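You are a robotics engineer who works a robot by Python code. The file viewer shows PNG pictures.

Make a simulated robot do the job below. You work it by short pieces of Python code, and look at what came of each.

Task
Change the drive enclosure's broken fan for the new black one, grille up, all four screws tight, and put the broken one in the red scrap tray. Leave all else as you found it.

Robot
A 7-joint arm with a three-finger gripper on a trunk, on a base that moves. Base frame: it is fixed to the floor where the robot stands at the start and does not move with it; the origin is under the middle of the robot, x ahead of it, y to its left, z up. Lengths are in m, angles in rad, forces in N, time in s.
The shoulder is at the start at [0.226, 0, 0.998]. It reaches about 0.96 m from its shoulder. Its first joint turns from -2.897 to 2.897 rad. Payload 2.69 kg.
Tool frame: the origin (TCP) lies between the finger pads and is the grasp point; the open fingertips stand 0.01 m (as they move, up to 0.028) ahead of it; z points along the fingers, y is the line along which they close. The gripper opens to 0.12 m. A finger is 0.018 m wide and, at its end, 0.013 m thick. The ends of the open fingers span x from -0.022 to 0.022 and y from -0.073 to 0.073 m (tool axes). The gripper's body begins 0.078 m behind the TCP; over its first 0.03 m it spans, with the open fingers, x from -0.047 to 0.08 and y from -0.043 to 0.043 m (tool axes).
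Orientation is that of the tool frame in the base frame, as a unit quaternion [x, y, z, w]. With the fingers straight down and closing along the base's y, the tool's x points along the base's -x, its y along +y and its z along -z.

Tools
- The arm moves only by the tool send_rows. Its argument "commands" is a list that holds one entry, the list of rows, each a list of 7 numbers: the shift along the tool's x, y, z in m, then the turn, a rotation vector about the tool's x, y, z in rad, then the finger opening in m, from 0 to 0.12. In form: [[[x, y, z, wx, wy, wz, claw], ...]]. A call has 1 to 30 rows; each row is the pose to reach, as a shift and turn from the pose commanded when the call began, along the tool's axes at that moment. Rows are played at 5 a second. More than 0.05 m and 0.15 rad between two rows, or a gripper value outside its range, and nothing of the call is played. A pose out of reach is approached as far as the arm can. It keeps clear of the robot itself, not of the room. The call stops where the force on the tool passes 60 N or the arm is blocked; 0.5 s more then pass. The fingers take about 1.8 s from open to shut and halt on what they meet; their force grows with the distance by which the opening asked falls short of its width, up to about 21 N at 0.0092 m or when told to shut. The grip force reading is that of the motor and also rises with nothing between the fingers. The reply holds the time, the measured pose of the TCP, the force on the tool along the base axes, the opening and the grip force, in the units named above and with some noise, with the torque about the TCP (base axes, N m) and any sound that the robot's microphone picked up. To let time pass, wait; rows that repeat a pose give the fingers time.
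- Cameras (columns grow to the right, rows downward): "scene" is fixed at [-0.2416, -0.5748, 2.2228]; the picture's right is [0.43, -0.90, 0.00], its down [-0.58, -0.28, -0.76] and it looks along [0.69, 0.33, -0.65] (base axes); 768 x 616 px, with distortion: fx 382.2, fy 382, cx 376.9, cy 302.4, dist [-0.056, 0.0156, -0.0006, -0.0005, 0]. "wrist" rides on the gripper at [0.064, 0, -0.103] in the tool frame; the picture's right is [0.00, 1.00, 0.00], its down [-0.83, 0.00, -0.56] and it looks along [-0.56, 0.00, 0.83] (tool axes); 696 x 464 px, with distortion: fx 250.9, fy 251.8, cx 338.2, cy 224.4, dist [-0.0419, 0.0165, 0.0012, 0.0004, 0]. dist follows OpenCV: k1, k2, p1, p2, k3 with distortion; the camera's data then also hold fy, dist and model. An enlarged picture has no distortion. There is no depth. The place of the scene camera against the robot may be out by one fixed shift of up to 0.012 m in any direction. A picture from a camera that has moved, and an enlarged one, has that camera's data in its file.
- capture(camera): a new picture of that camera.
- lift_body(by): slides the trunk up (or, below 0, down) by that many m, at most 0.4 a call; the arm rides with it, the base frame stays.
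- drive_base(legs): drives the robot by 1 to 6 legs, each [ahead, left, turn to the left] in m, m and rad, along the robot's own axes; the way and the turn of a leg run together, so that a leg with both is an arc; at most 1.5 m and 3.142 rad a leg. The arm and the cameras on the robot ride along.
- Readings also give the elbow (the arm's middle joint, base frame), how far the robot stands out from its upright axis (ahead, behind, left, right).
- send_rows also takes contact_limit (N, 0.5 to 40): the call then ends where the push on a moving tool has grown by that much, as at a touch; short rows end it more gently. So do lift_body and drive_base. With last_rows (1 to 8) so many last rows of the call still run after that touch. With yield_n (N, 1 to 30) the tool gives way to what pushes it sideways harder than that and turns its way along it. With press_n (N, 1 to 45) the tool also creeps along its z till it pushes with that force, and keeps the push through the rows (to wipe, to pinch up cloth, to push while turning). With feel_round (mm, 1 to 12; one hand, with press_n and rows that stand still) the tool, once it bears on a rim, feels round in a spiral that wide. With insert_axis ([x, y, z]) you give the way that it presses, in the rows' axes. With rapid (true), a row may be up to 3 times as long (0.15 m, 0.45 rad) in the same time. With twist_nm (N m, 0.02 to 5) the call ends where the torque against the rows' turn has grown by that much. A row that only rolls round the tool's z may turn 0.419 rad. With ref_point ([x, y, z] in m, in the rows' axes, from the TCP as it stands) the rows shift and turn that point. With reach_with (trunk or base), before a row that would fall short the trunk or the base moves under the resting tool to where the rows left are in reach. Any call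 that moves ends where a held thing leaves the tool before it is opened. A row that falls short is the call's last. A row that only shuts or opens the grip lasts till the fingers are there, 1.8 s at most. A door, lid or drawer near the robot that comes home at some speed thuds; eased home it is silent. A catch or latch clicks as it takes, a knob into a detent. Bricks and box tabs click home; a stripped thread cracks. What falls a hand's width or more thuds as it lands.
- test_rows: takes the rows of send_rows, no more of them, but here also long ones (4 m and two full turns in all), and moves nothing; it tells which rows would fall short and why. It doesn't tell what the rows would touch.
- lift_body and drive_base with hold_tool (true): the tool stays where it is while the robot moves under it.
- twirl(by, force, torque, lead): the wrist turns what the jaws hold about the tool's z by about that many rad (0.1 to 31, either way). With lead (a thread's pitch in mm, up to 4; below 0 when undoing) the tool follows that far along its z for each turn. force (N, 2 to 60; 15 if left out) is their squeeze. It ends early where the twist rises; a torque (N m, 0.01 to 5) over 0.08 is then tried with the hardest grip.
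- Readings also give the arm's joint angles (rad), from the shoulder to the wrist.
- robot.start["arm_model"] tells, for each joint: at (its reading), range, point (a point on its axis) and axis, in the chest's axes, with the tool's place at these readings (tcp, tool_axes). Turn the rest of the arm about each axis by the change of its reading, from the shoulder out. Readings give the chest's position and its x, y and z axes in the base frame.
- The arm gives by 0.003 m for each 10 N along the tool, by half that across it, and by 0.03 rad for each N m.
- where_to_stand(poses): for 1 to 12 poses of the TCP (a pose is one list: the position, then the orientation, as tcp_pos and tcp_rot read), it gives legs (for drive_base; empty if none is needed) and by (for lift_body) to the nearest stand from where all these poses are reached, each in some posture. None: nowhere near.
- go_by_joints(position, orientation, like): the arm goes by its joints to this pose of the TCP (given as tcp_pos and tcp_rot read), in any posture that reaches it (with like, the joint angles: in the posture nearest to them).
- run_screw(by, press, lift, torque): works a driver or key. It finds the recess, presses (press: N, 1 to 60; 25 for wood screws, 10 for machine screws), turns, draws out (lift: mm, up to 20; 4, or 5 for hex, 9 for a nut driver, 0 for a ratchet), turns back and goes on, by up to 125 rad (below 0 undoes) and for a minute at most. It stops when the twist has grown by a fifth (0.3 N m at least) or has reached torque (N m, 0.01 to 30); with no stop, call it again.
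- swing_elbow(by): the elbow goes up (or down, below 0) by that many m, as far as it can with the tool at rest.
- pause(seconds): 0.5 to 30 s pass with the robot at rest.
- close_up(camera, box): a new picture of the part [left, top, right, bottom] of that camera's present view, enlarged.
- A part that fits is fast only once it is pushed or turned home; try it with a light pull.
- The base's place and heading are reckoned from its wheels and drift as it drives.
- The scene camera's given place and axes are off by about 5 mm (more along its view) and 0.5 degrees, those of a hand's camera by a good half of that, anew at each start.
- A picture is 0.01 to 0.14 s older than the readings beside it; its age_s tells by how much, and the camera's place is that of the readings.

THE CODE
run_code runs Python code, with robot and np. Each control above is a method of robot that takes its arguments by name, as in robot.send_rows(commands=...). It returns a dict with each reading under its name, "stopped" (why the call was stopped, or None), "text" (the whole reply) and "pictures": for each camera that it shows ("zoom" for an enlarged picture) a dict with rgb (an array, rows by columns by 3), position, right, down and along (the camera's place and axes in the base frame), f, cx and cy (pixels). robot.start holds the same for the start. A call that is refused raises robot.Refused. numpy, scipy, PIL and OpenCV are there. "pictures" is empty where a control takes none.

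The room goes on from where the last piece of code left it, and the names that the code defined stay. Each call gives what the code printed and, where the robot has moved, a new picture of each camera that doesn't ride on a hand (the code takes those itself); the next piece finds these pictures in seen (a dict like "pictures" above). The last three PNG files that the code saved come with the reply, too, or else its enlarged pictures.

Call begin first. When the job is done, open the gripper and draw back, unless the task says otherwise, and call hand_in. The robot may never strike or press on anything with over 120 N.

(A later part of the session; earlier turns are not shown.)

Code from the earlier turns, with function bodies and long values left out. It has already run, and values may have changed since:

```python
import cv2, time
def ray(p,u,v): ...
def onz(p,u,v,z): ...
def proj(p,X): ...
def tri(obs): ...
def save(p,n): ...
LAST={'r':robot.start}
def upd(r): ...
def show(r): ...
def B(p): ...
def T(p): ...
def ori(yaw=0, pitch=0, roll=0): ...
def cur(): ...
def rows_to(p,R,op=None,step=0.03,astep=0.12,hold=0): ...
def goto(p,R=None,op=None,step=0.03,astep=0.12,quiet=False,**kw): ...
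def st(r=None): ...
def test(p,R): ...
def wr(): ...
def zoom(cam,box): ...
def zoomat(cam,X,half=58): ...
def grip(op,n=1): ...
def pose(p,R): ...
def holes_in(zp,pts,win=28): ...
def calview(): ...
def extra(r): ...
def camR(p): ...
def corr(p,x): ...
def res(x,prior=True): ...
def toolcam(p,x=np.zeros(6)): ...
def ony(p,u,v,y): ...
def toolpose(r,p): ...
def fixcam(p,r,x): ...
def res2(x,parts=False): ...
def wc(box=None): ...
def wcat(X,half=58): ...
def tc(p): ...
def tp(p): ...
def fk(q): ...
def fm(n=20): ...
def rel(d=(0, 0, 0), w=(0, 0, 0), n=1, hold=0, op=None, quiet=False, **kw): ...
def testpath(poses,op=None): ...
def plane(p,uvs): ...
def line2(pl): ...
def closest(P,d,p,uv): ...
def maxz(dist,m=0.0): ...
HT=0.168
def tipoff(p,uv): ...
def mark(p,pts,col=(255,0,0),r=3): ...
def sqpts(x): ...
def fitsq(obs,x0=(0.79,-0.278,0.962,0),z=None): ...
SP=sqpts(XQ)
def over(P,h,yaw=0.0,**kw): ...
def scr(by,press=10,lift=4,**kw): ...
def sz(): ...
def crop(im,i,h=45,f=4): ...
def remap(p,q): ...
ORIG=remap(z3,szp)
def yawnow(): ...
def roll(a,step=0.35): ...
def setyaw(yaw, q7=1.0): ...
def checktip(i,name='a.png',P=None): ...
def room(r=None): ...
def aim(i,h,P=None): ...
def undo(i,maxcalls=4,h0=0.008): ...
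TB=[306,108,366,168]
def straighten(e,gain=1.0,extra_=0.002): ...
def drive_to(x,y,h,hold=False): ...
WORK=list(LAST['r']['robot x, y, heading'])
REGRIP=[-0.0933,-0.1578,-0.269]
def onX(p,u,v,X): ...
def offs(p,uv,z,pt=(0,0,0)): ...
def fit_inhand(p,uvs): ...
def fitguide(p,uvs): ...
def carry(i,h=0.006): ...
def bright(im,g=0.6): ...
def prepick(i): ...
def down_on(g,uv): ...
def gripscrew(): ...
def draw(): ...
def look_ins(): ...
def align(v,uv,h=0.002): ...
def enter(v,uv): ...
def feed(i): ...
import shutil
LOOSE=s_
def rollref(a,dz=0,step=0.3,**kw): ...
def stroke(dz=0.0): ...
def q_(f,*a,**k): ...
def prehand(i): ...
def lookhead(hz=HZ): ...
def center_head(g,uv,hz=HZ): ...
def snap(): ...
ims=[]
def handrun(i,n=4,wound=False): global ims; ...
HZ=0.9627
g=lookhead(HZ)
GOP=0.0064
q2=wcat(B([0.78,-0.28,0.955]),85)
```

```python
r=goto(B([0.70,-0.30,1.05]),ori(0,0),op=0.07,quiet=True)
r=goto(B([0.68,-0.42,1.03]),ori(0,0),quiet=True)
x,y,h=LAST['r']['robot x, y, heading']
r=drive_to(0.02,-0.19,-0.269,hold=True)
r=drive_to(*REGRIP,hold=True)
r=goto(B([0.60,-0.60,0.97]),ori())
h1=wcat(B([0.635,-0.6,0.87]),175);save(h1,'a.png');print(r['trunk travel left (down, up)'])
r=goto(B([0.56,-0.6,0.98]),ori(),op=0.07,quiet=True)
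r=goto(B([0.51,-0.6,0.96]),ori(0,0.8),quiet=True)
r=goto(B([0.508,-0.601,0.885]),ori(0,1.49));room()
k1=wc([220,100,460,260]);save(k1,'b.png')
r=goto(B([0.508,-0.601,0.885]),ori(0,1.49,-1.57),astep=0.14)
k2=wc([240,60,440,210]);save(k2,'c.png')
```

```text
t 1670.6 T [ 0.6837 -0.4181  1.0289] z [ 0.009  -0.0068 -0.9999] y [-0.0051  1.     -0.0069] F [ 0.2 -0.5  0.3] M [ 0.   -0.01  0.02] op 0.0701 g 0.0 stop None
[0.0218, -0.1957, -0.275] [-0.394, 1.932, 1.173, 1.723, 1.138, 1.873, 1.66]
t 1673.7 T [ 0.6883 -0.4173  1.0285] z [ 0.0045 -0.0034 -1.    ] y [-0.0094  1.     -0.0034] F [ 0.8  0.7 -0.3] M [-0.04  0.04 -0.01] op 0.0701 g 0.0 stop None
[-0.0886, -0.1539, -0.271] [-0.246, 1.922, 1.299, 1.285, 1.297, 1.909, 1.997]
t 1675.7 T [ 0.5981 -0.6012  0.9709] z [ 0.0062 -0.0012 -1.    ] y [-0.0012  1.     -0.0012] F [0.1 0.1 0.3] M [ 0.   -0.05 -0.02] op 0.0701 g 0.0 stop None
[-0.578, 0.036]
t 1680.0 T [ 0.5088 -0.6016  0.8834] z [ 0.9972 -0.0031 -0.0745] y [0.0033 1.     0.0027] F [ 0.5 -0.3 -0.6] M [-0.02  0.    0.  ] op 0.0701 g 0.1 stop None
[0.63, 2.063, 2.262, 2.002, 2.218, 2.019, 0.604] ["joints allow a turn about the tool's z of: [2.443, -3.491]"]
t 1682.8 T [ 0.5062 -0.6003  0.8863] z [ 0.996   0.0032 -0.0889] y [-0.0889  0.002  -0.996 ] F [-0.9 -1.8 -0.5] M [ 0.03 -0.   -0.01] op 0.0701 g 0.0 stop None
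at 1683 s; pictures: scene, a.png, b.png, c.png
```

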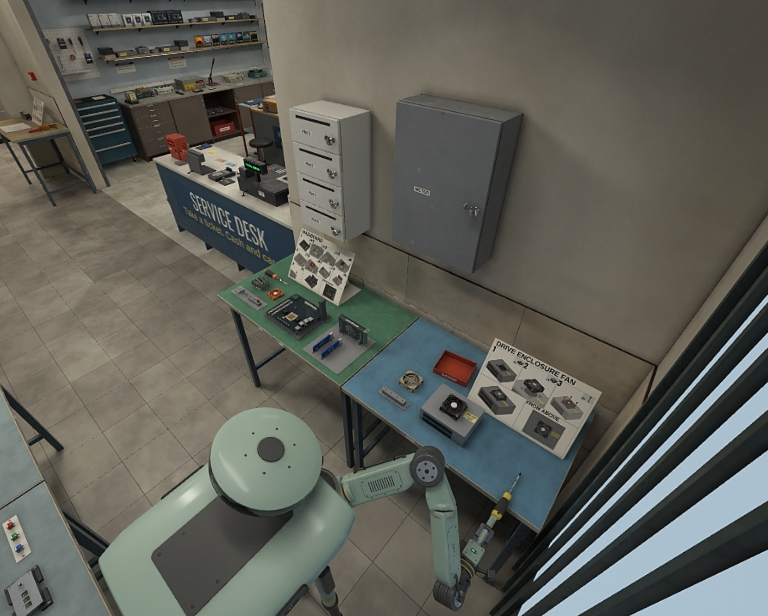

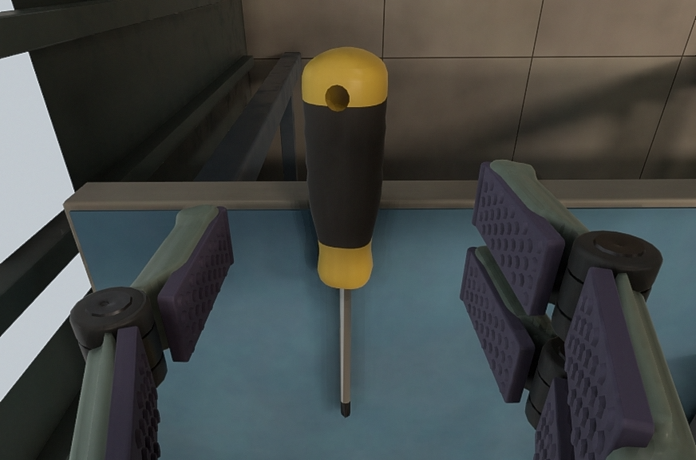

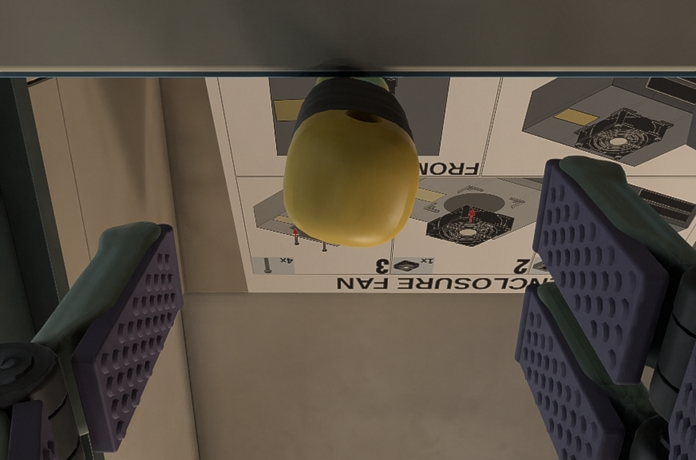

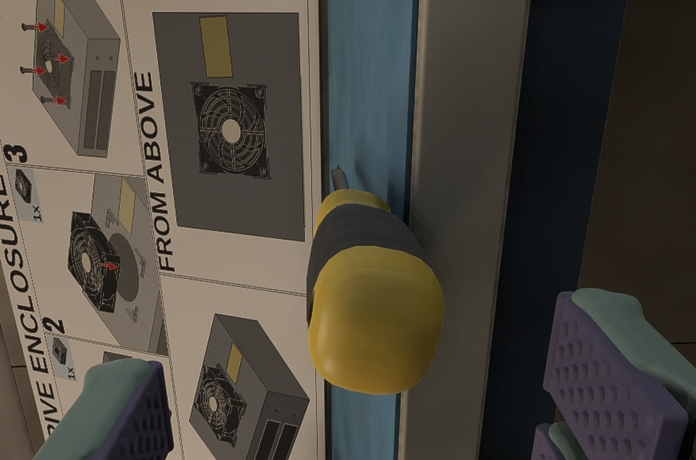

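```python
P,d=line2([plane(h1,[(345,85),(345.5,180),(345,270),(345.5,300),(346,410)]),plane(k2,[(337,165),(340,184),(376,319)])])
if T(d)[0]<0:d=-d
tip=closest(P,d,h1,(346,417));rear,e=tri([(k2,376,319),(k1,351,177)]);print(T(d),T(tip),T(rear),e,T(closest(P,d,k2,(376,319))))
print('edge',T(onz(h1,260,210,0.859)),T(onz(h1,430,208,0.859)))
E=closest(P,d,k2,(376,319));E=E+d*((rear-E)@d)-0.0133*d;print('end',T(E))
pit=np.pi/2+np.arcsin(d[2]);yw=np.arctan2(T(d)[1],T(d)[0])
r=goto(E-0.045*d,ori(yw,pit),astep=0.14,op=0.055)
r=goto(E+0.0*d,ori(yw,pit),step=0.01)
a=wc([250,100,430,260]);save(a,'a.png')
r=goto(E+0.033*d,ori(yw,pit),step=0.005,contact_limit=3)
b=wc([250,100,430,300]);save(b,'b.png')
```

```text
[ 0.9992  0.0118 -0.0389] [ 0.7611 -0.6003  0.868 ] [ 0.5741 -0.6018  0.8746] [0.00045, 0.00045] [ 0.5711 -0.6025  0.8754]
edge [ 0.6285 -0.6425  0.859 ] [ 0.627  -0.5615  0.859 ]
end [ 0.5608 -0.6027  0.8758]
t 1685.6 T [ 0.5166 -0.6038  0.8772] z [ 0.9993  0.0114 -0.0356] y [-0.0114  0.9999 -0.0003] F [-0.3  0.8  0.2] M [-0.   -0.02 -0.01] op 0.0555 g 0.0 stop None
t 1687.0 T [ 0.5617 -0.6022  0.8756] z [ 0.9991  0.0141 -0.0405] y [-0.0139  0.9999  0.0048] F [-0.2  0.3  0. ] M [-0.01 -0.   -0.03] op 0.0555 g 0.1 stop None
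t 1688.8 T [ 0.5945 -0.6029  0.8753] z [ 0.9992  0.0128 -0.0382] y [-0.0128  0.9999 -0.0021] F [ 1.8 -0.1 -0.4] M [-0.02 -0.01 -0.02] op 0.0555 g 0.1 stop None
at 1689 s; pictures: scene, a.png, b.png
```

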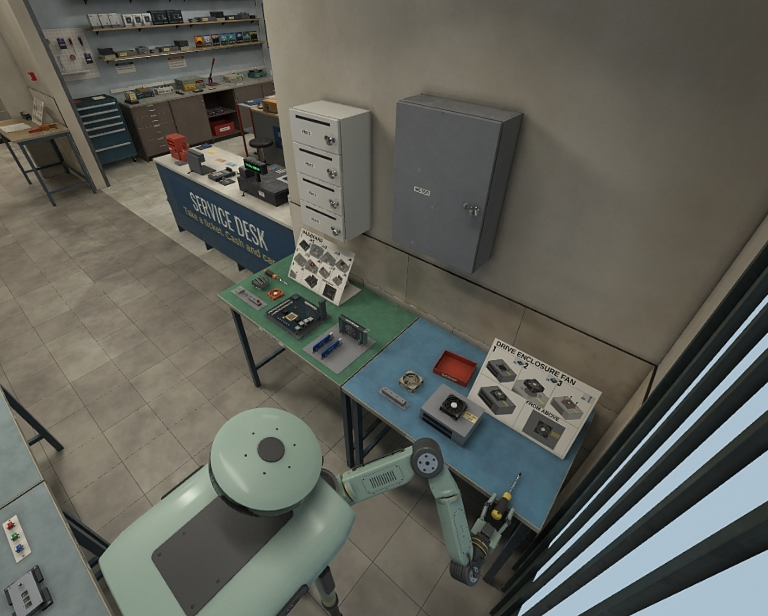

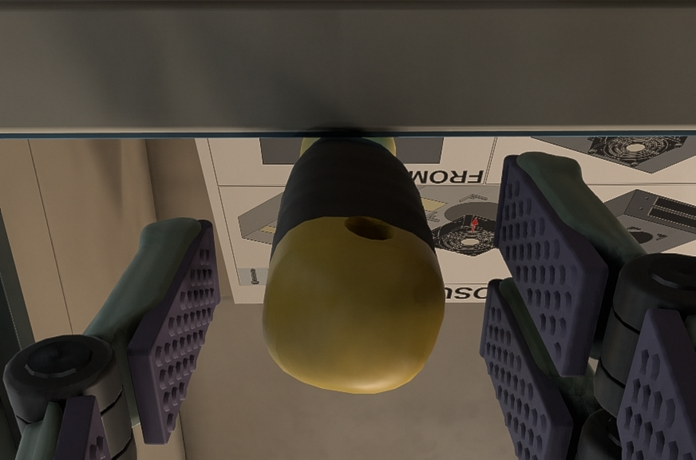

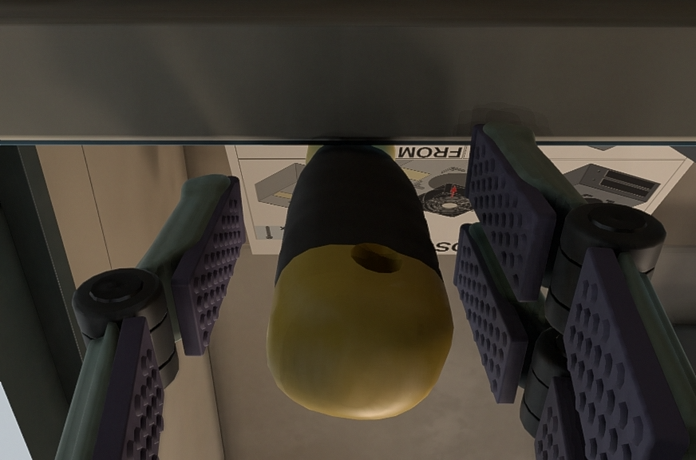

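```python
grip(0.04);grip(0.0,3)
c=wc([250,100,430,300])
r=rel((0,0,0.01),n=4)
print(fm(4))
c2=wc([250,100,430,300]);save(np.hstack([c['rgb'][:,180:520],c2['rgb'][:,180:520]]),'a.png')
if LAST['r']['opening']>0.03:
    r=rel((0,0,0.04),n=8,quiet=True)
    r=goto(B([0.63,-0.60,1.0]),ori(0,1.4),step=0.012,astep=0.05,quiet=True)
    r=goto(B([0.68,-0.56,1.09]),ori(0,0),step=0.012,astep=0.07)
    m3=wc(TB);save(mark(tc(m3),[[0,0,HT],[0,0,HT-0.0155]]),'b.png')
```

```text
t 1689.6 T [ 0.5944 -0.6023  0.8762] z [ 0.9993  0.0141 -0.0352] y [-0.0143  0.9999 -0.0031] F [-1.   0.7  0.1] M [ 0.01  0.   -0.02] op 0.0404 g 0.0 stop None
   >> mean force: [-0.19, 0.08, -0.02]
t 1690.8 T [ 0.5944 -0.6023  0.8763] z [ 0.9993  0.0141 -0.0352] y [-0.0143  0.9999 -0.0031] F [ 1.3 -0.1  0.3] M [-0.03 -0.01  0.03] op 0.0331 g 20.8 stop None
   >> mean force: [-0.06, 0.22, 0.4]
t 1691.9 T [ 0.5944 -0.6031  0.885 ] z [ 0.9991  0.0139 -0.0395] y [-0.0141  0.9999 -0.0036] F [ 0.5  0.4 -0.9] M [0.03 0.05 0.01] op 0.0331 g 20.9 stop None
(array([-0.0484,  0.2045, -0.885 ]), array([-0.0038,  0.0327,  0.    ]))
t 1702.4 T [ 0.6795 -0.5589  1.0873] z [ 0.0065 -0.0032 -1.    ] y [ 0.0048  1.     -0.0031] F [-0.7 -0.1 -1.2] M [-0.    0.04  0.01] op 0.0331 g 21.2 stop None
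at 1702 s; pictures: scene, a.png, b.png
```

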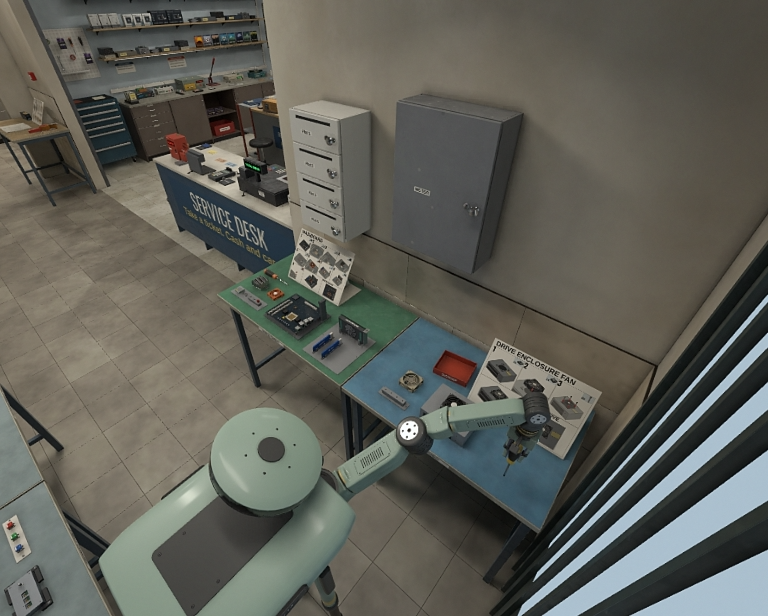

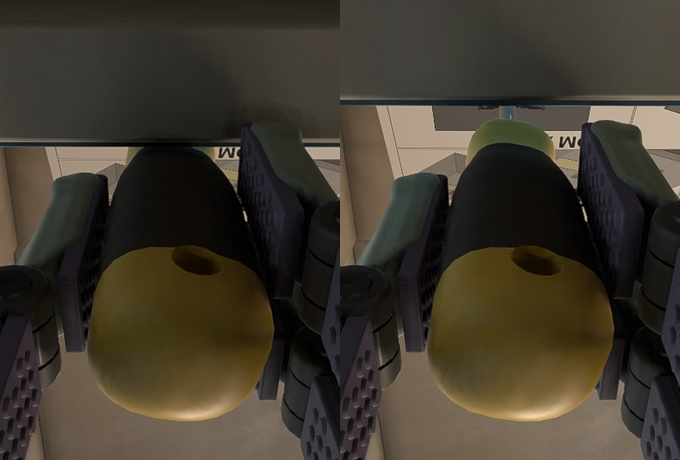

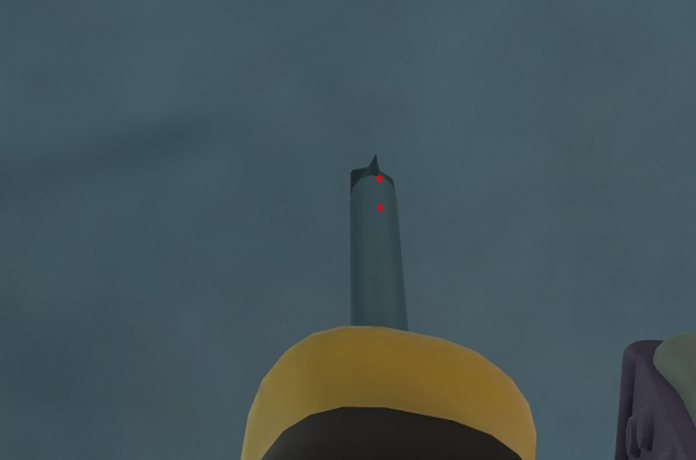

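```python
r=upd(robot.lift_body(by=0.036,hold_tool=True));print(r['trunk travel left (down, up)'])
r=goto(B([0.70,-0.52,1.10]),ori(0,0),step=0.015,quiet=True)
r=drive_to(WORK[0],WORK[1],-0.269,hold=True)
r=drive_to(*WORK,hold=True)
r=goto(B([0.73,-0.50,1.045]),ori(0,0),step=0.02,quiet=True)
r=rel((0,0,-0.025),n=20,contact_limit=2.5)
ZT=LAST['r']['tcp_pos'][2]
r=rel((0,0,-0.0015),n=2,hold=2,quiet=True)
r=rel((-0.0018,-0.004,0),n=4,hold=2)
r=rel((0,0.002,0),(0,0,0),n=2,hold=2)
r=rel((0,0,0.006),n=3,hold=1)
m4=wc(TB);save(mark(tc(m4),[[0,0,HT],[0,0,HT-0.0155]]),'a.png');save(wc([270,80,410,290]),'b.png')
```

```text
[-0.613, 0.0]
t 1710.1 T [ 0.6944 -0.521   1.1007] z [-0.0022  0.0017 -1.    ] y [0.0008 1.     0.0017] F [ 0.1 -0.2 -0.7] M [-0.01 -0.02 -0.04] op 0.0331 g 20.8 stop None
[0.0831, -0.3026, -0.274] [-0.377, 1.995, 1.052, 1.824, 0.997, 1.909, 1.473]
t 1713.3 T [ 0.6941 -0.5214  1.1006] z [-0.0005  0.004  -1.    ] y [-0.0012  1.      0.004 ] F [ 0.9  0.1 -1.1] M [ 0.01 -0.04  0.05] op 0.0331 g 20.5 stop None
[0.0861, -0.3103, -0.012] [0.021, 2.066, 1.169, 1.702, 1.002, 1.855, 1.484]
t 1718.4 T [ 0.7312 -0.4999  1.0285] z [ 0.002   0.0003 -1.    ] y [-0.0032  1.      0.0003] F [ 0.2  0.3 -0.4] M [ 0.04 -0.01  0.01] op 0.0331 g 21.1 stop stopped in row 16: the force on the tool changed by as much as was asked; the commanded pose now lies on the row's line, as far along as the tool got
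   >> stopped in row 16: the force on the tool changed by as much as was asked; the commanded pose now lies on the row's line, as far along as the tool got
t 1720.5 T [ 0.7285 -0.5024  1.0271] z [-0.0014  0.0099 -0.9999] y [-0.0032  0.9999  0.0099] F [0.1 1.9 3. ] M [0.31 0.03 0.  ] op 0.0331 g 20.7 stop None
   >> mean force: [0.29, 1.96, 3.17]
t 1721.4 T [ 0.7274 -0.5011  1.0292] z [ 0.0045 -0.0034 -1.    ] y [-0.0032  1.     -0.0034] F [-0.5  0.4  3.1] M [ 0.02 -0.13 -0.01] op 0.0331 g 21.2 stop None
   >> mean force: [0.26, 0.22, 2.5]
t 1722.3 T [ 0.7279 -0.501   1.0317] z [ 0.0005 -0.004  -1.    ] y [-0.0032  1.     -0.004 ] F [ 0.3  0.1 -1.5] M [-0.02 -0.01  0.02] op 0.0331 g 21.3 stop None
at 1722 s; pictures: scene, a.png, b.png
```

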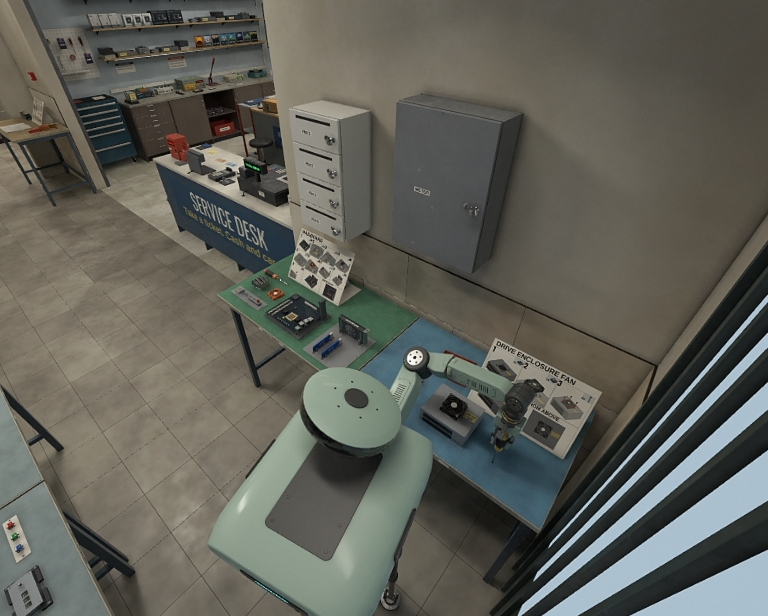

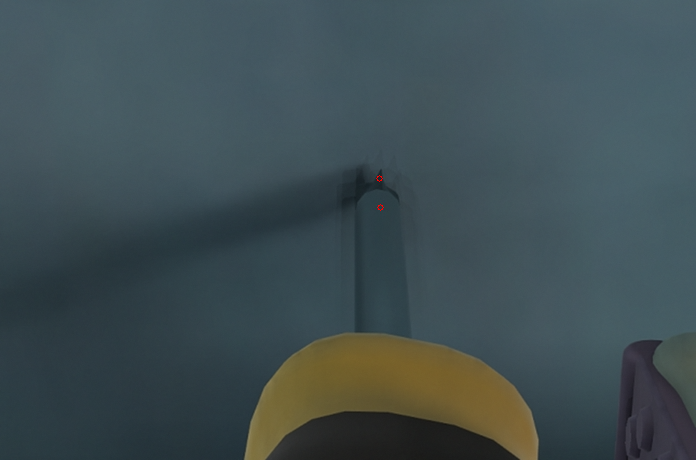

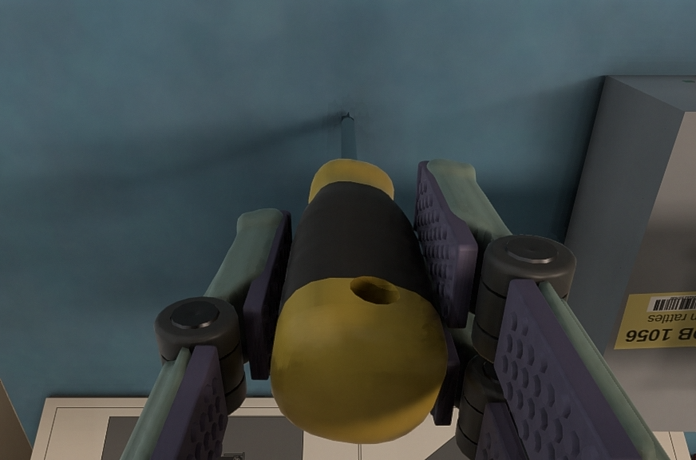

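```python
TIP=np.array([0.0,-0.0001,HT])
r=goto(B([0.73,-0.50,1.15]),ori(0,0),step=0.02,quiet=True)
r=goto(B([0.80,-0.28,1.148]),ori(0,0),step=0.02);room()
n3=wc([280,50,410,160]);save(bright(mark(n3,list(SP)),0.8),'a.png')
```

```text
t 1726.9 T [ 0.8031 -0.2796  1.1493] z [-0.0025  0.0037 -1.    ] y [0.0068 1.     0.0037] F [ 0.6 -0.3 -0.8] M [-0.01 -0.    0.  ] op 0.0331 g 20.9 stop None
[-0.545, 2.04, 1.042, 1.616, 1.019, 2.019, 2.073] ["joints allow a turn about the tool's z of: [0.873, -5.061]"]
at 1727 s; pictures: scene, a.png
```

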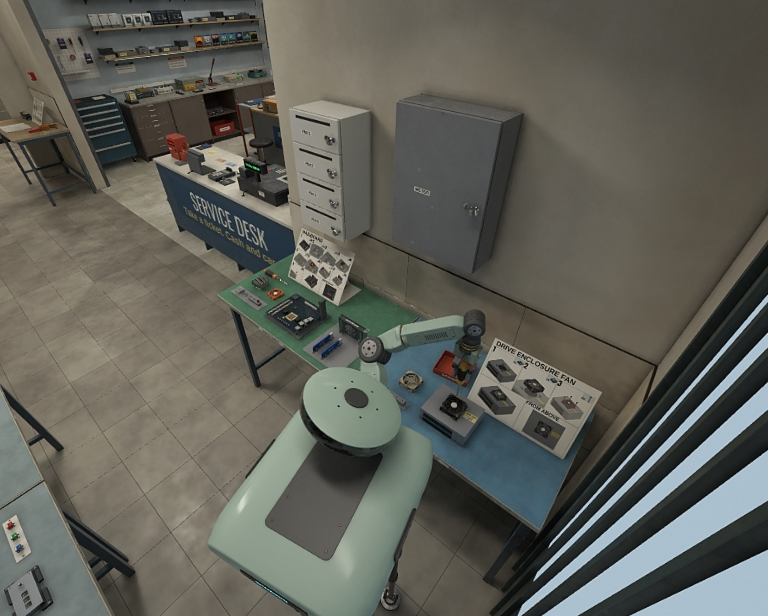

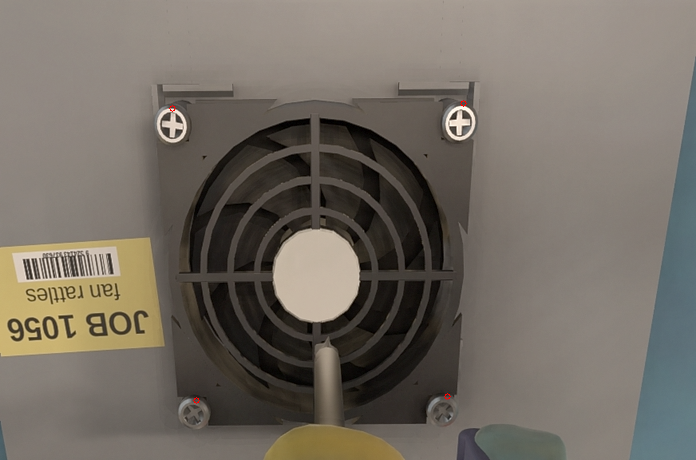

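```python
XQ,e=fitsq([(n3,i,uv) for i,uv in enumerate([(172,126),(459,123),(194,413),(443,411)])],z=0.960);print(XQ,e)
SP=sqpts(XQ)
YW=-2.1
def aim(i,h,yaw):
    r=over(SP[i],h,yaw=yaw,step=0.004,quiet=True)
    for k in range(2):
        t,R=tp(wc([300,100,400,160]));e=T(t+R@TIP-SP[i])-[0,0,h]
        if np.linalg.norm(e[:2])<0.0008 and abs(e[2])<0.0015: break
        rel(-0.8*e,n=1,hold=1,quiet=True)
def checktip(i):
    v=wcat(SP[i],35);t,R=tp(v);p=t+R@TIP;im=v['rgb'].copy()
    for u_,v_ in proj(v,np.array([p,t+R@(TIP-[0,0,0.0155])])): cv2.circle(im,(int(u_),int(v_)),3,(0,255,0),1)
    for u_,v_ in proj(v,np.r_[p[:2],0.9615]): cv2.circle(im,(int(u_),int(v_)),40,(255,0,0),1)
    print('tip-screw',T(p-SP[i]));save(bright(im,0.8),'a.png');return v
def goscrew(i):
    p=cur()[0];goto([p[0],p[1],1.148],None,step=0.005,quiet=True)
    setyaw(YW,-2.2)
    over(SP[i],0.019,yaw=YW,step=0.02,quiet=True);aim(i,0.009,YW);room();return checktip(i)
v=goscrew(0)
```

```text
[ 0.7914 -0.2813  0.96    0.005 ] [-0.4 -0.3  0.6 -0.3 -0.2  0.8 -0.1  0.2 -0. ]
[-0.572, 2.096, 1.037, 1.768, 0.911, 1.911, -2.244] ["joints allow a turn about the tool's z of: [5.236, -0.698]"]
tip-screw [ 0.0007 -0.0002  0.0083]
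at 1733 s; pictures: scene, a.png
```

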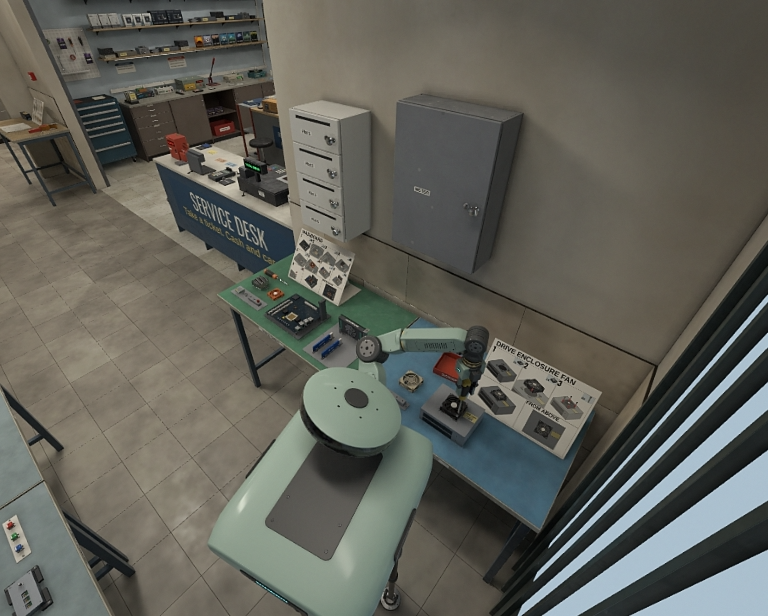

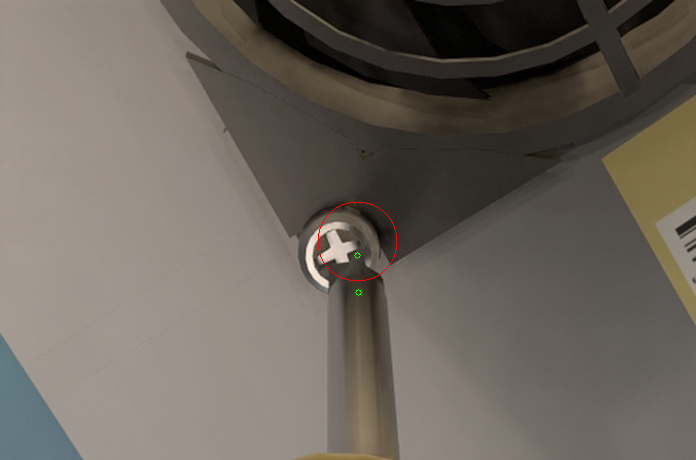

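```python
def fixtip(v,uv,i):
    e=offs(v,uv,0.9615,TIP);print('off',e);rel((e[0],e[1],0),n=2,hold=2,quiet=True);return checktip(i)
v=fixtip(v,(338,255),0)
```

```text
off [-0.0026 -0.0002 -0.0068]
tip-screw [-0.0019 -0.0003  0.0074]
at 1734 s; pictures: scene, a.png
```

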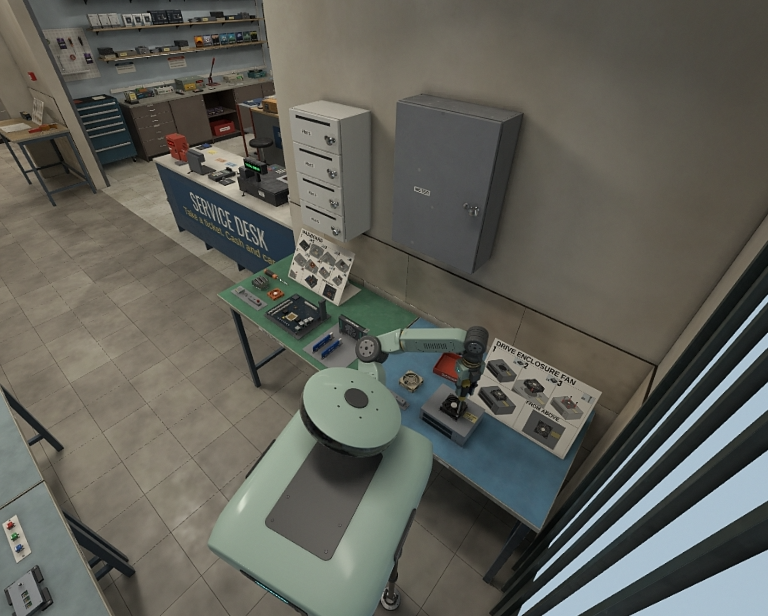

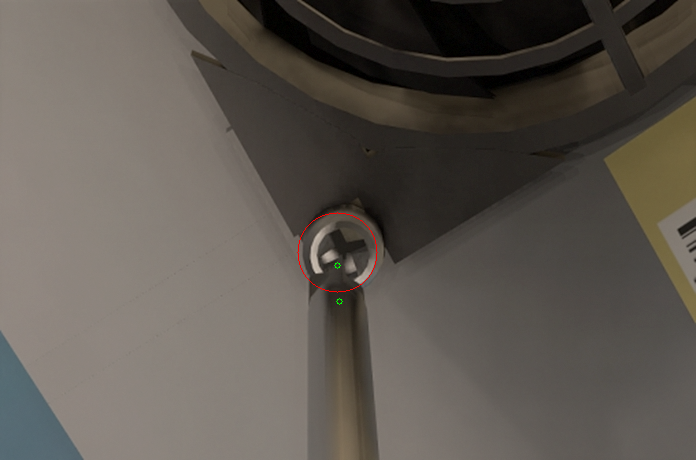

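```python
r=scr(15);print(r['text'])
v=checktip(0)
s_=sz()['rgb'];save(s_,'b.png')
```

```text
t 1782.5 T [ 0.755  -0.317   1.1291] z [-0.0009  0.0018 -1.    ] y [-0.6199  0.7846  0.002 ] F [-1.2 -0.  -0.7] M [-0.02  0.03  0.01] op 0.0324 g 21.3 stop the twist has grown
   >> turned: 10.332
   >> stopped: the twist has grown
   dt 48.5
time: 1782.5
tcp_pos: [0.6441, -0.5056, 1.1291]
tcp_rot: [-0.199, 0.98, 0.001, 0.0]
force: [-1.2, 0.3, -0.7]
moment: [-0.01, 0.03, 0.01]
opening: 0.0324
grasp_force: 21.3
joint angles: [-0.49, 1.967, 0.962, 1.787, 0.993, 2.021, 1.168]
elbow: [0.6144, -0.1885, 1.1939]
trunk travel left (down, up): [-0.611, 0.002]
robot x, y, heading: [0.0861, -0.3103, -0.012]
stands out: [0.619, 0.306, 0.306, 0.306]
chest position: [0.2135, -0.3106, 1.0341]
chest axes: [[0.9999, -0.0142, 0.0001], [0.0142, 0.9999, 0.0], [-0.0001, 0.0, 1.0]]
turned: 10.332
stopped: the twist has grown
tip-screw [-0.0015  0.0001  0.001 ]
at 1782 s; pictures: scene, a.png, b.png
```

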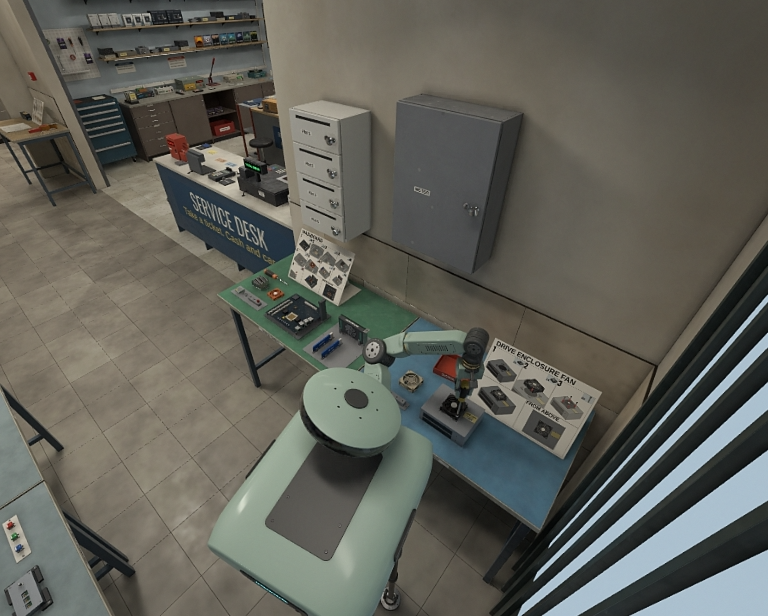

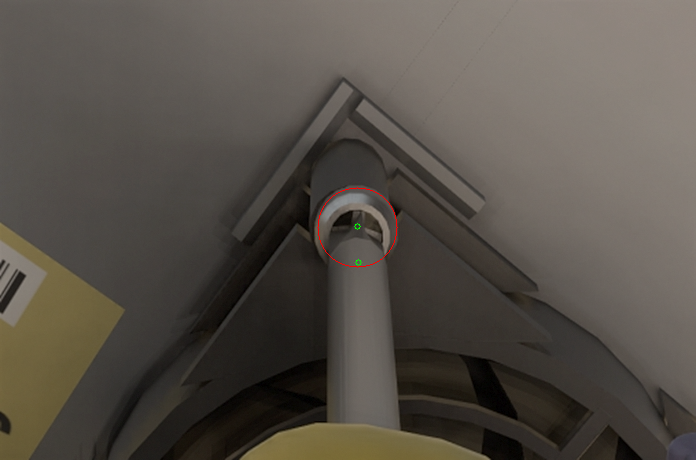

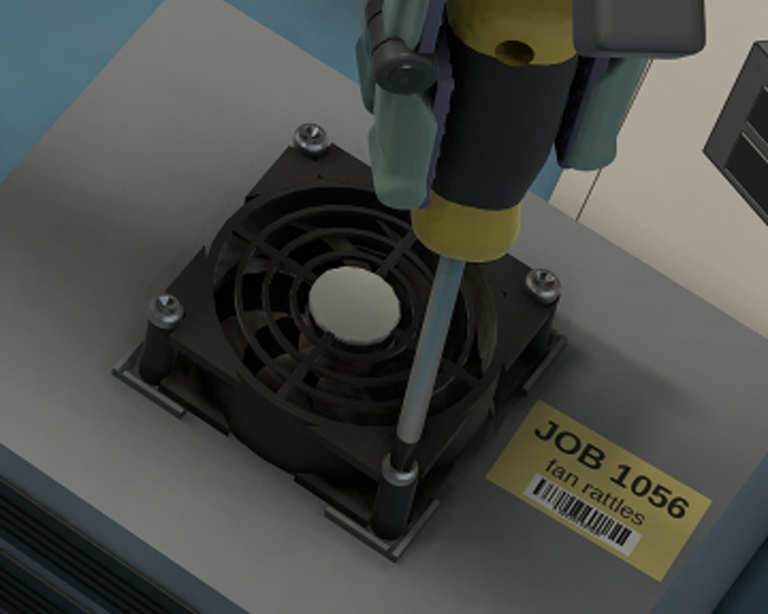

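```python
def press(n=10,rows=8):
    r=upd(robot.send_rows(commands=[[[0,0,0,0,0,0,0.0]]*rows],press_n=n));st(r);extra(r);return r
def mz(n=4):
    ms=[LAST['r']['moment'][2]]+[upd(robot.pause(seconds=0.5))['moment'][2] for i in range(n-1)];return float(np.mean(ms))
def probe(maxT=0.35,step=0.04,maxa=0.8,pn=10):
    y0=yawnow();log=[]
    for k in range(int(maxa/step)):
        r=upd(robot.send_rows(commands=[[[0,0,0,0,0,step/2,0.0],[0,0,0,0,0,step,0.0]]],press_n=pn));extra(r)
        m=mz(3);a=(y0-yawnow()+np.pi)%(2*np.pi)-np.pi
        log.append((round(a,3),round(m,3),r['tcp_pos'][2],r['force'][2],r['opening']))
        if m>maxT or r['stopped']: break
    for l in log: print(l)
    return log
press(10)
a=wc([320,108,362,150])
lg=probe()
b=wc([320,108,362,150]);save(bright(np.hstack([a['rgb'][:,200:520],b['rgb'][:,200:520]])),'a.png')
```

```text
t 1784.2 T [ 0.7546 -0.3169  1.1291] z [ 0.  0. -1.] y [-0.6215  0.7834  0.    ] F [ 0.4  0.5 10.7] M [ 0.06 -0.    0.02] op 0.0324 g 20.9 stop None
   >> mean force: [0.03, 0.26, 8.86]
(np.float64(0.036), 0.23, 1.1288, 9.5, 0.0324)
(np.float64(0.077), 0.197, 1.129, 9.4, 0.0324)
(np.float64(0.116), 0.257, 1.1296, 9.5, 0.0324)
(np.float64(0.152), 0.18, 1.1284, 9.0, 0.0324)
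(np.float64(0.194), 0.243, 1.1282, 7.3, 0.0324)
(np.float64(0.228), 0.217, 1.1288, 8.9, 0.0324)
(np.float64(0.273), 0.187, 1.1287, 9.5, 0.0324)
(np.float64(0.317), 0.22, 1.129, 9.9, 0.0324)
(np.float64(0.355), 0.24, 1.1281, 11.0, 0.0324)
(np.float64(0.397), 0.223, 1.1297, 9.9, 0.0324)
(np.float64(0.431), 0.26, 1.1297, 10.1, 0.0324)
(np.float64(0.473), 0.267, 1.1282, 7.6, 0.0324)
(np.float64(0.511), 0.25, 1.1283, 10.4, 0.0324)
(np.float64(0.553), 0.233, 1.1288, 10.0, 0.0324)
(np.float64(0.595), 0.217, 1.129, 6.2, 0.0324)
(np.float64(0.635), 0.243, 1.129, 10.7, 0.0324)
(np.float64(0.671), 0.133, 1.1293, 8.7, 0.0318)
(np.float64(0.714), 0.253, 1.1294, 9.9, 0.0318)
(np.float64(0.752), 0.277, 1.1294, 9.6, 0.0318)
(np.float64(0.793), 0.243, 1.1273, 7.6, 0.0316)
at 1820 s; pictures: scene, a.png
```

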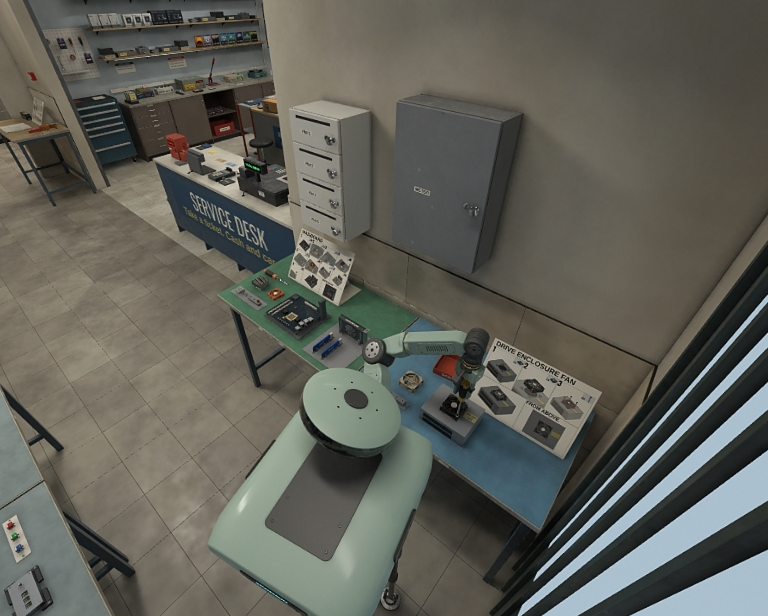

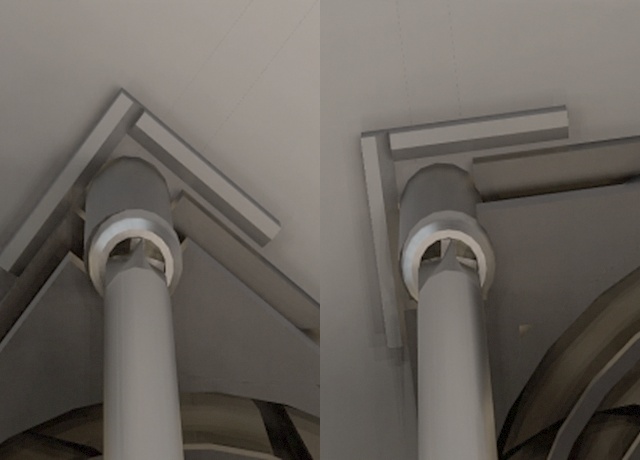

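```python
save(wc([270,80,410,290]),'a.png')
r=rel((0,0,0.012),n=4)
v=wcat(SP[0],20);save(bright(v['rgb'],0.8),'b.png')
m4=wc(TB);save(mark(tc(m4),[[0,0,HT],[0,0,HT-0.0155]]),'c.png');print(yawnow())
```

```text
t 1821.7 T [ 0.7535 -0.3175  1.1353] z [-0.0041  0.0017 -1.    ] y [0.1323 0.9912 0.0012] F [ 0.7  0.3 -1.3] M [-0.01  0.02  0.02] op 0.0316 g 20.8 stop None
-0.13267712235809287
at 1822 s; pictures: scene, a.png, b.png, c.png
```

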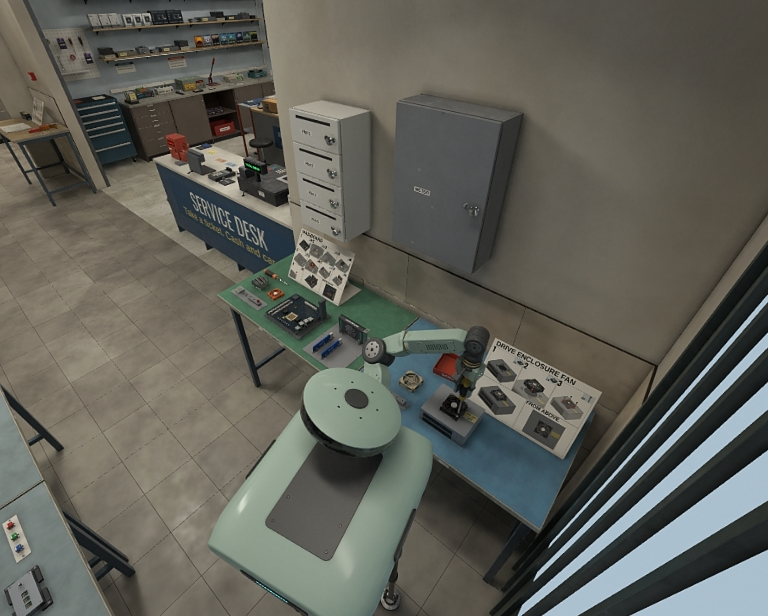

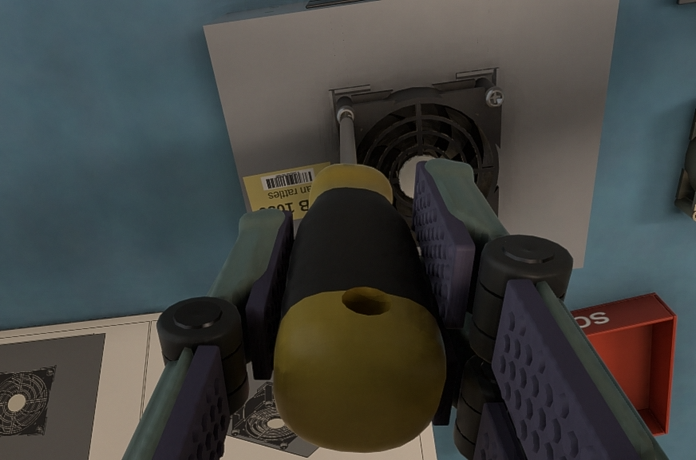

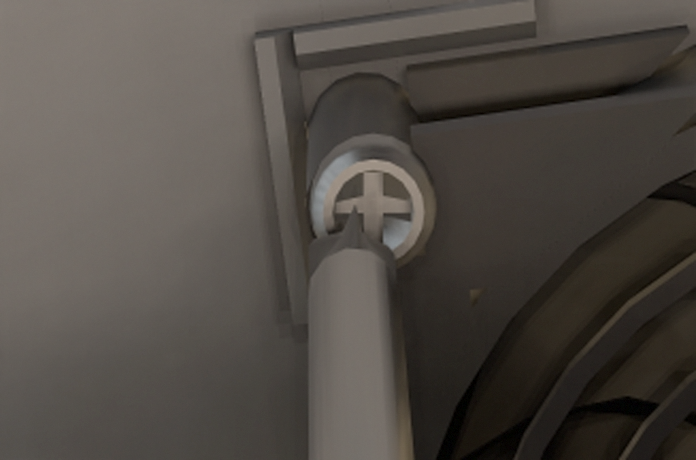

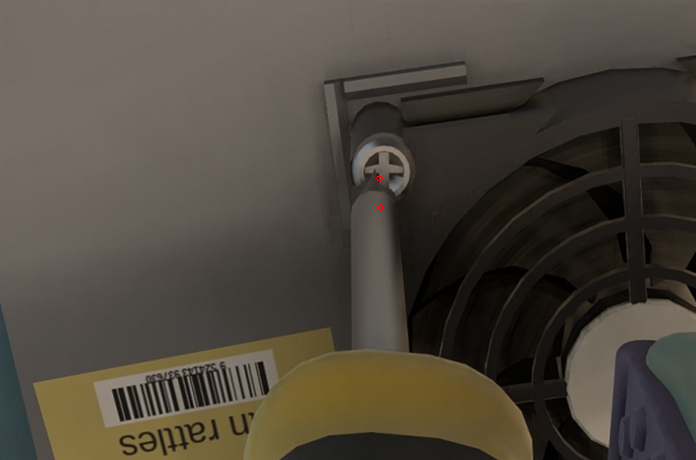

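```python
HT=0.166;TIP=np.array([-0.0002,-0.0005,HT])
e=offs(v,(374,208),0.9612,TIP);print(e)
r=rel((e[0],e[1],-0.003),n=2,hold=2)
r=press(10,12)
def turn(a,lim,step=0.03,pn=10):
    n=int(np.ceil(abs(a)/step));y0=yawnow()
    r=upd(robot.send_rows(commands=[[[0,0,0,0,0,float(a*i/n),0.0] for i in range(1,n+1)]],press_n=pn,twist_nm=lim));extra(r)
    ms=[r['moment'][2]]+[upd(robot.pause(seconds=0.5))['moment'][2] for i in range(5)]
    print('turned',round((y0-yawnow()+np.pi)%(2*np.pi)-np.pi,3),'Mz',ms,'z',r['tcp_pos'][2],'Fz',r['force'][2],'op',r['opening'],r['stopped']);return r
r=turn(0.25,0.33)
b=wc([320,108,362,150]);save(bright(b['rgb']),'a.png')
```

```text
[ 0.0004  0.0012 -0.0083]
t 1822.6 T [ 0.7555 -0.316   1.1342] z [-0.0041  0.0017 -1.    ] y [0.1323 0.9912 0.0012] F [-0.2 -0.1 -1. ] M [-0.01  0.01  0.01] op 0.0316 g 21.3 stop None
   >> mean force: [0.48, 0.52, -1.17]
t 1825.2 T [ 0.7535 -0.3158  1.129 ] z [-0.002  -0.0001 -1.    ] y [ 0.1284  0.9917 -0.0004] F [ 0.2 -0.3  8.2] M [-0.01  0.02  0.05] op 0.0316 g 21.3 stop None
   >> mean force: [-0.04, 0.21, 7.07]
   >> stopped in row 5: the torque grew by the amount asked; the commanded pose is now the measured one
turned 0.113 Mz [0.09, 0.11, 0.2, 0.2, 0.17, 0.2] z 1.1274 Fz -0.2 op 0.0311 stopped in row 5: the torque grew by the amount asked; the commanded pose is now the measured one
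at 1830 s; pictures: scene, a.png
```

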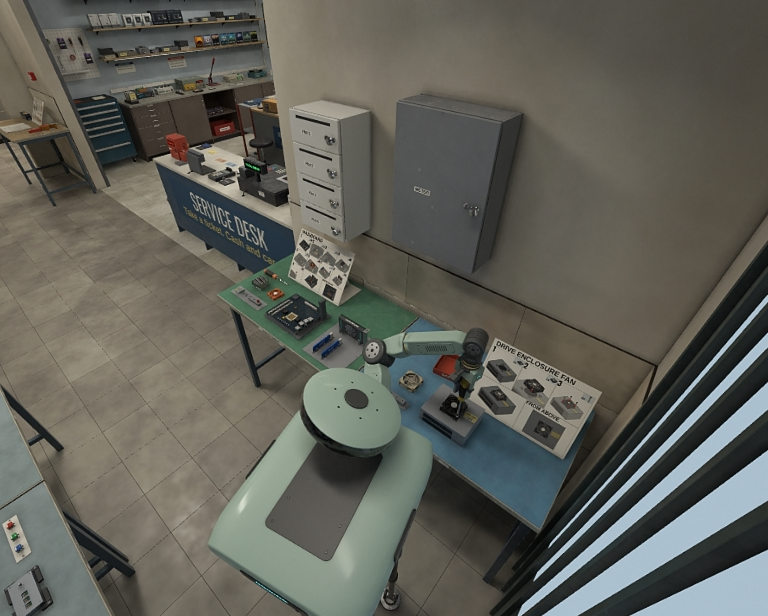

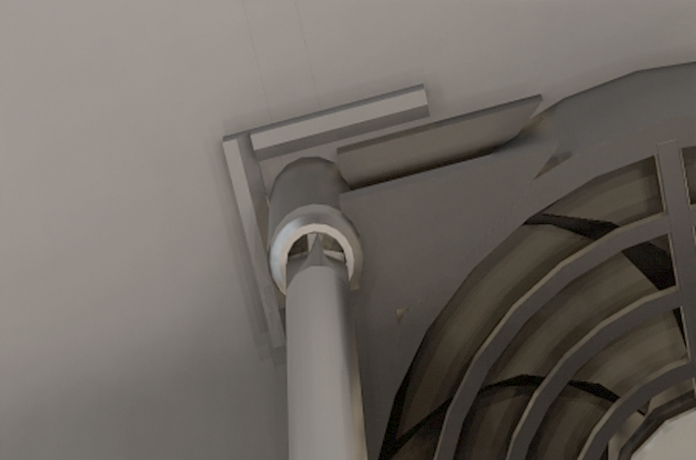

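```python
r=rel((0,0,0.014),n=4)
HT=0.1645
m4=wc(TB);save(mark(tc(m4),[[0,0,HT],[0,0,HT-0.0155]]),'a.png');print(yawnow())
save(wc([270,80,410,290]),'b.png')
```

```text
t 1831.9 T [ 0.7545 -0.3145  1.1425] z [ 0.0059  0.0081 -1.    ] y [0.239  0.971  0.0093] F [-0.6 -0.3 -1.3] M [0.   0.02 0.03] op 0.0311 g 20.6 stop None
-0.24133782889154384
at 1832 s; pictures: scene, a.png, b.png
```

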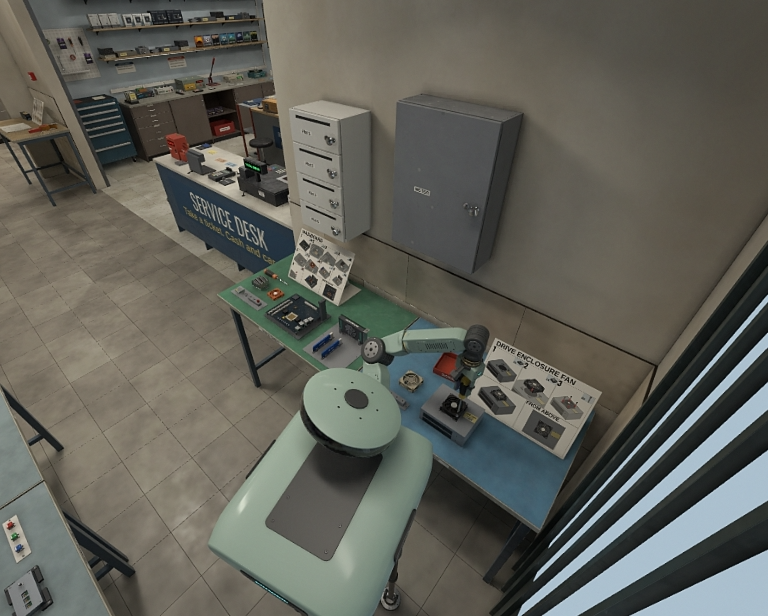

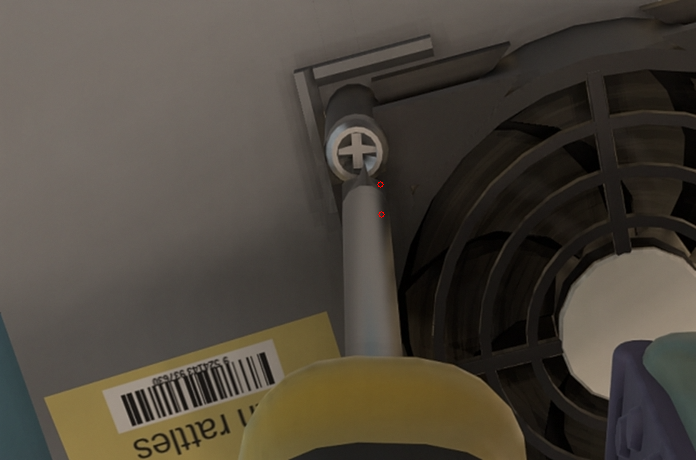

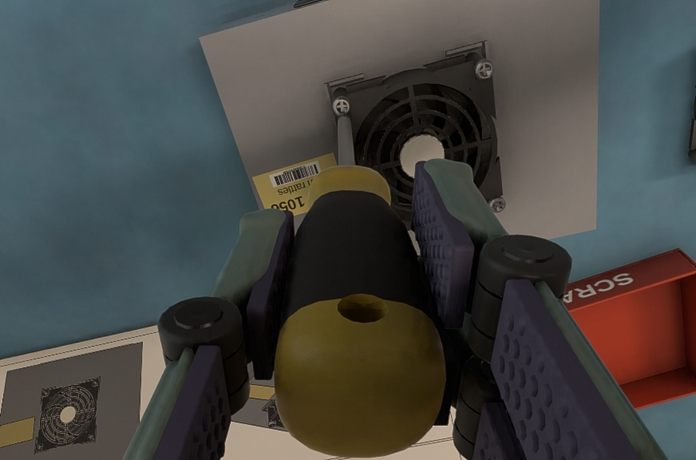

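```python
TIP=onz(tc(m4),364,207,HT-0.0155);TIP=np.array([TIP[0]*1.1,TIP[1]*1.1,HT]);print(TIP)
XQ[0]-=0.0019;SP=sqpts(XQ)
v=goscrew(3)
```

```text
[ 0.0009 -0.0024  0.1645]
[-0.609, 2.035, 1.096, 1.587, 1.051, 1.979, -1.995] ["joints allow a turn about the tool's z of: [4.887, -1.047]"]
tip-screw [-0.0007  0.0003  0.0079]
at 1839 s; pictures: scene, a.png
```

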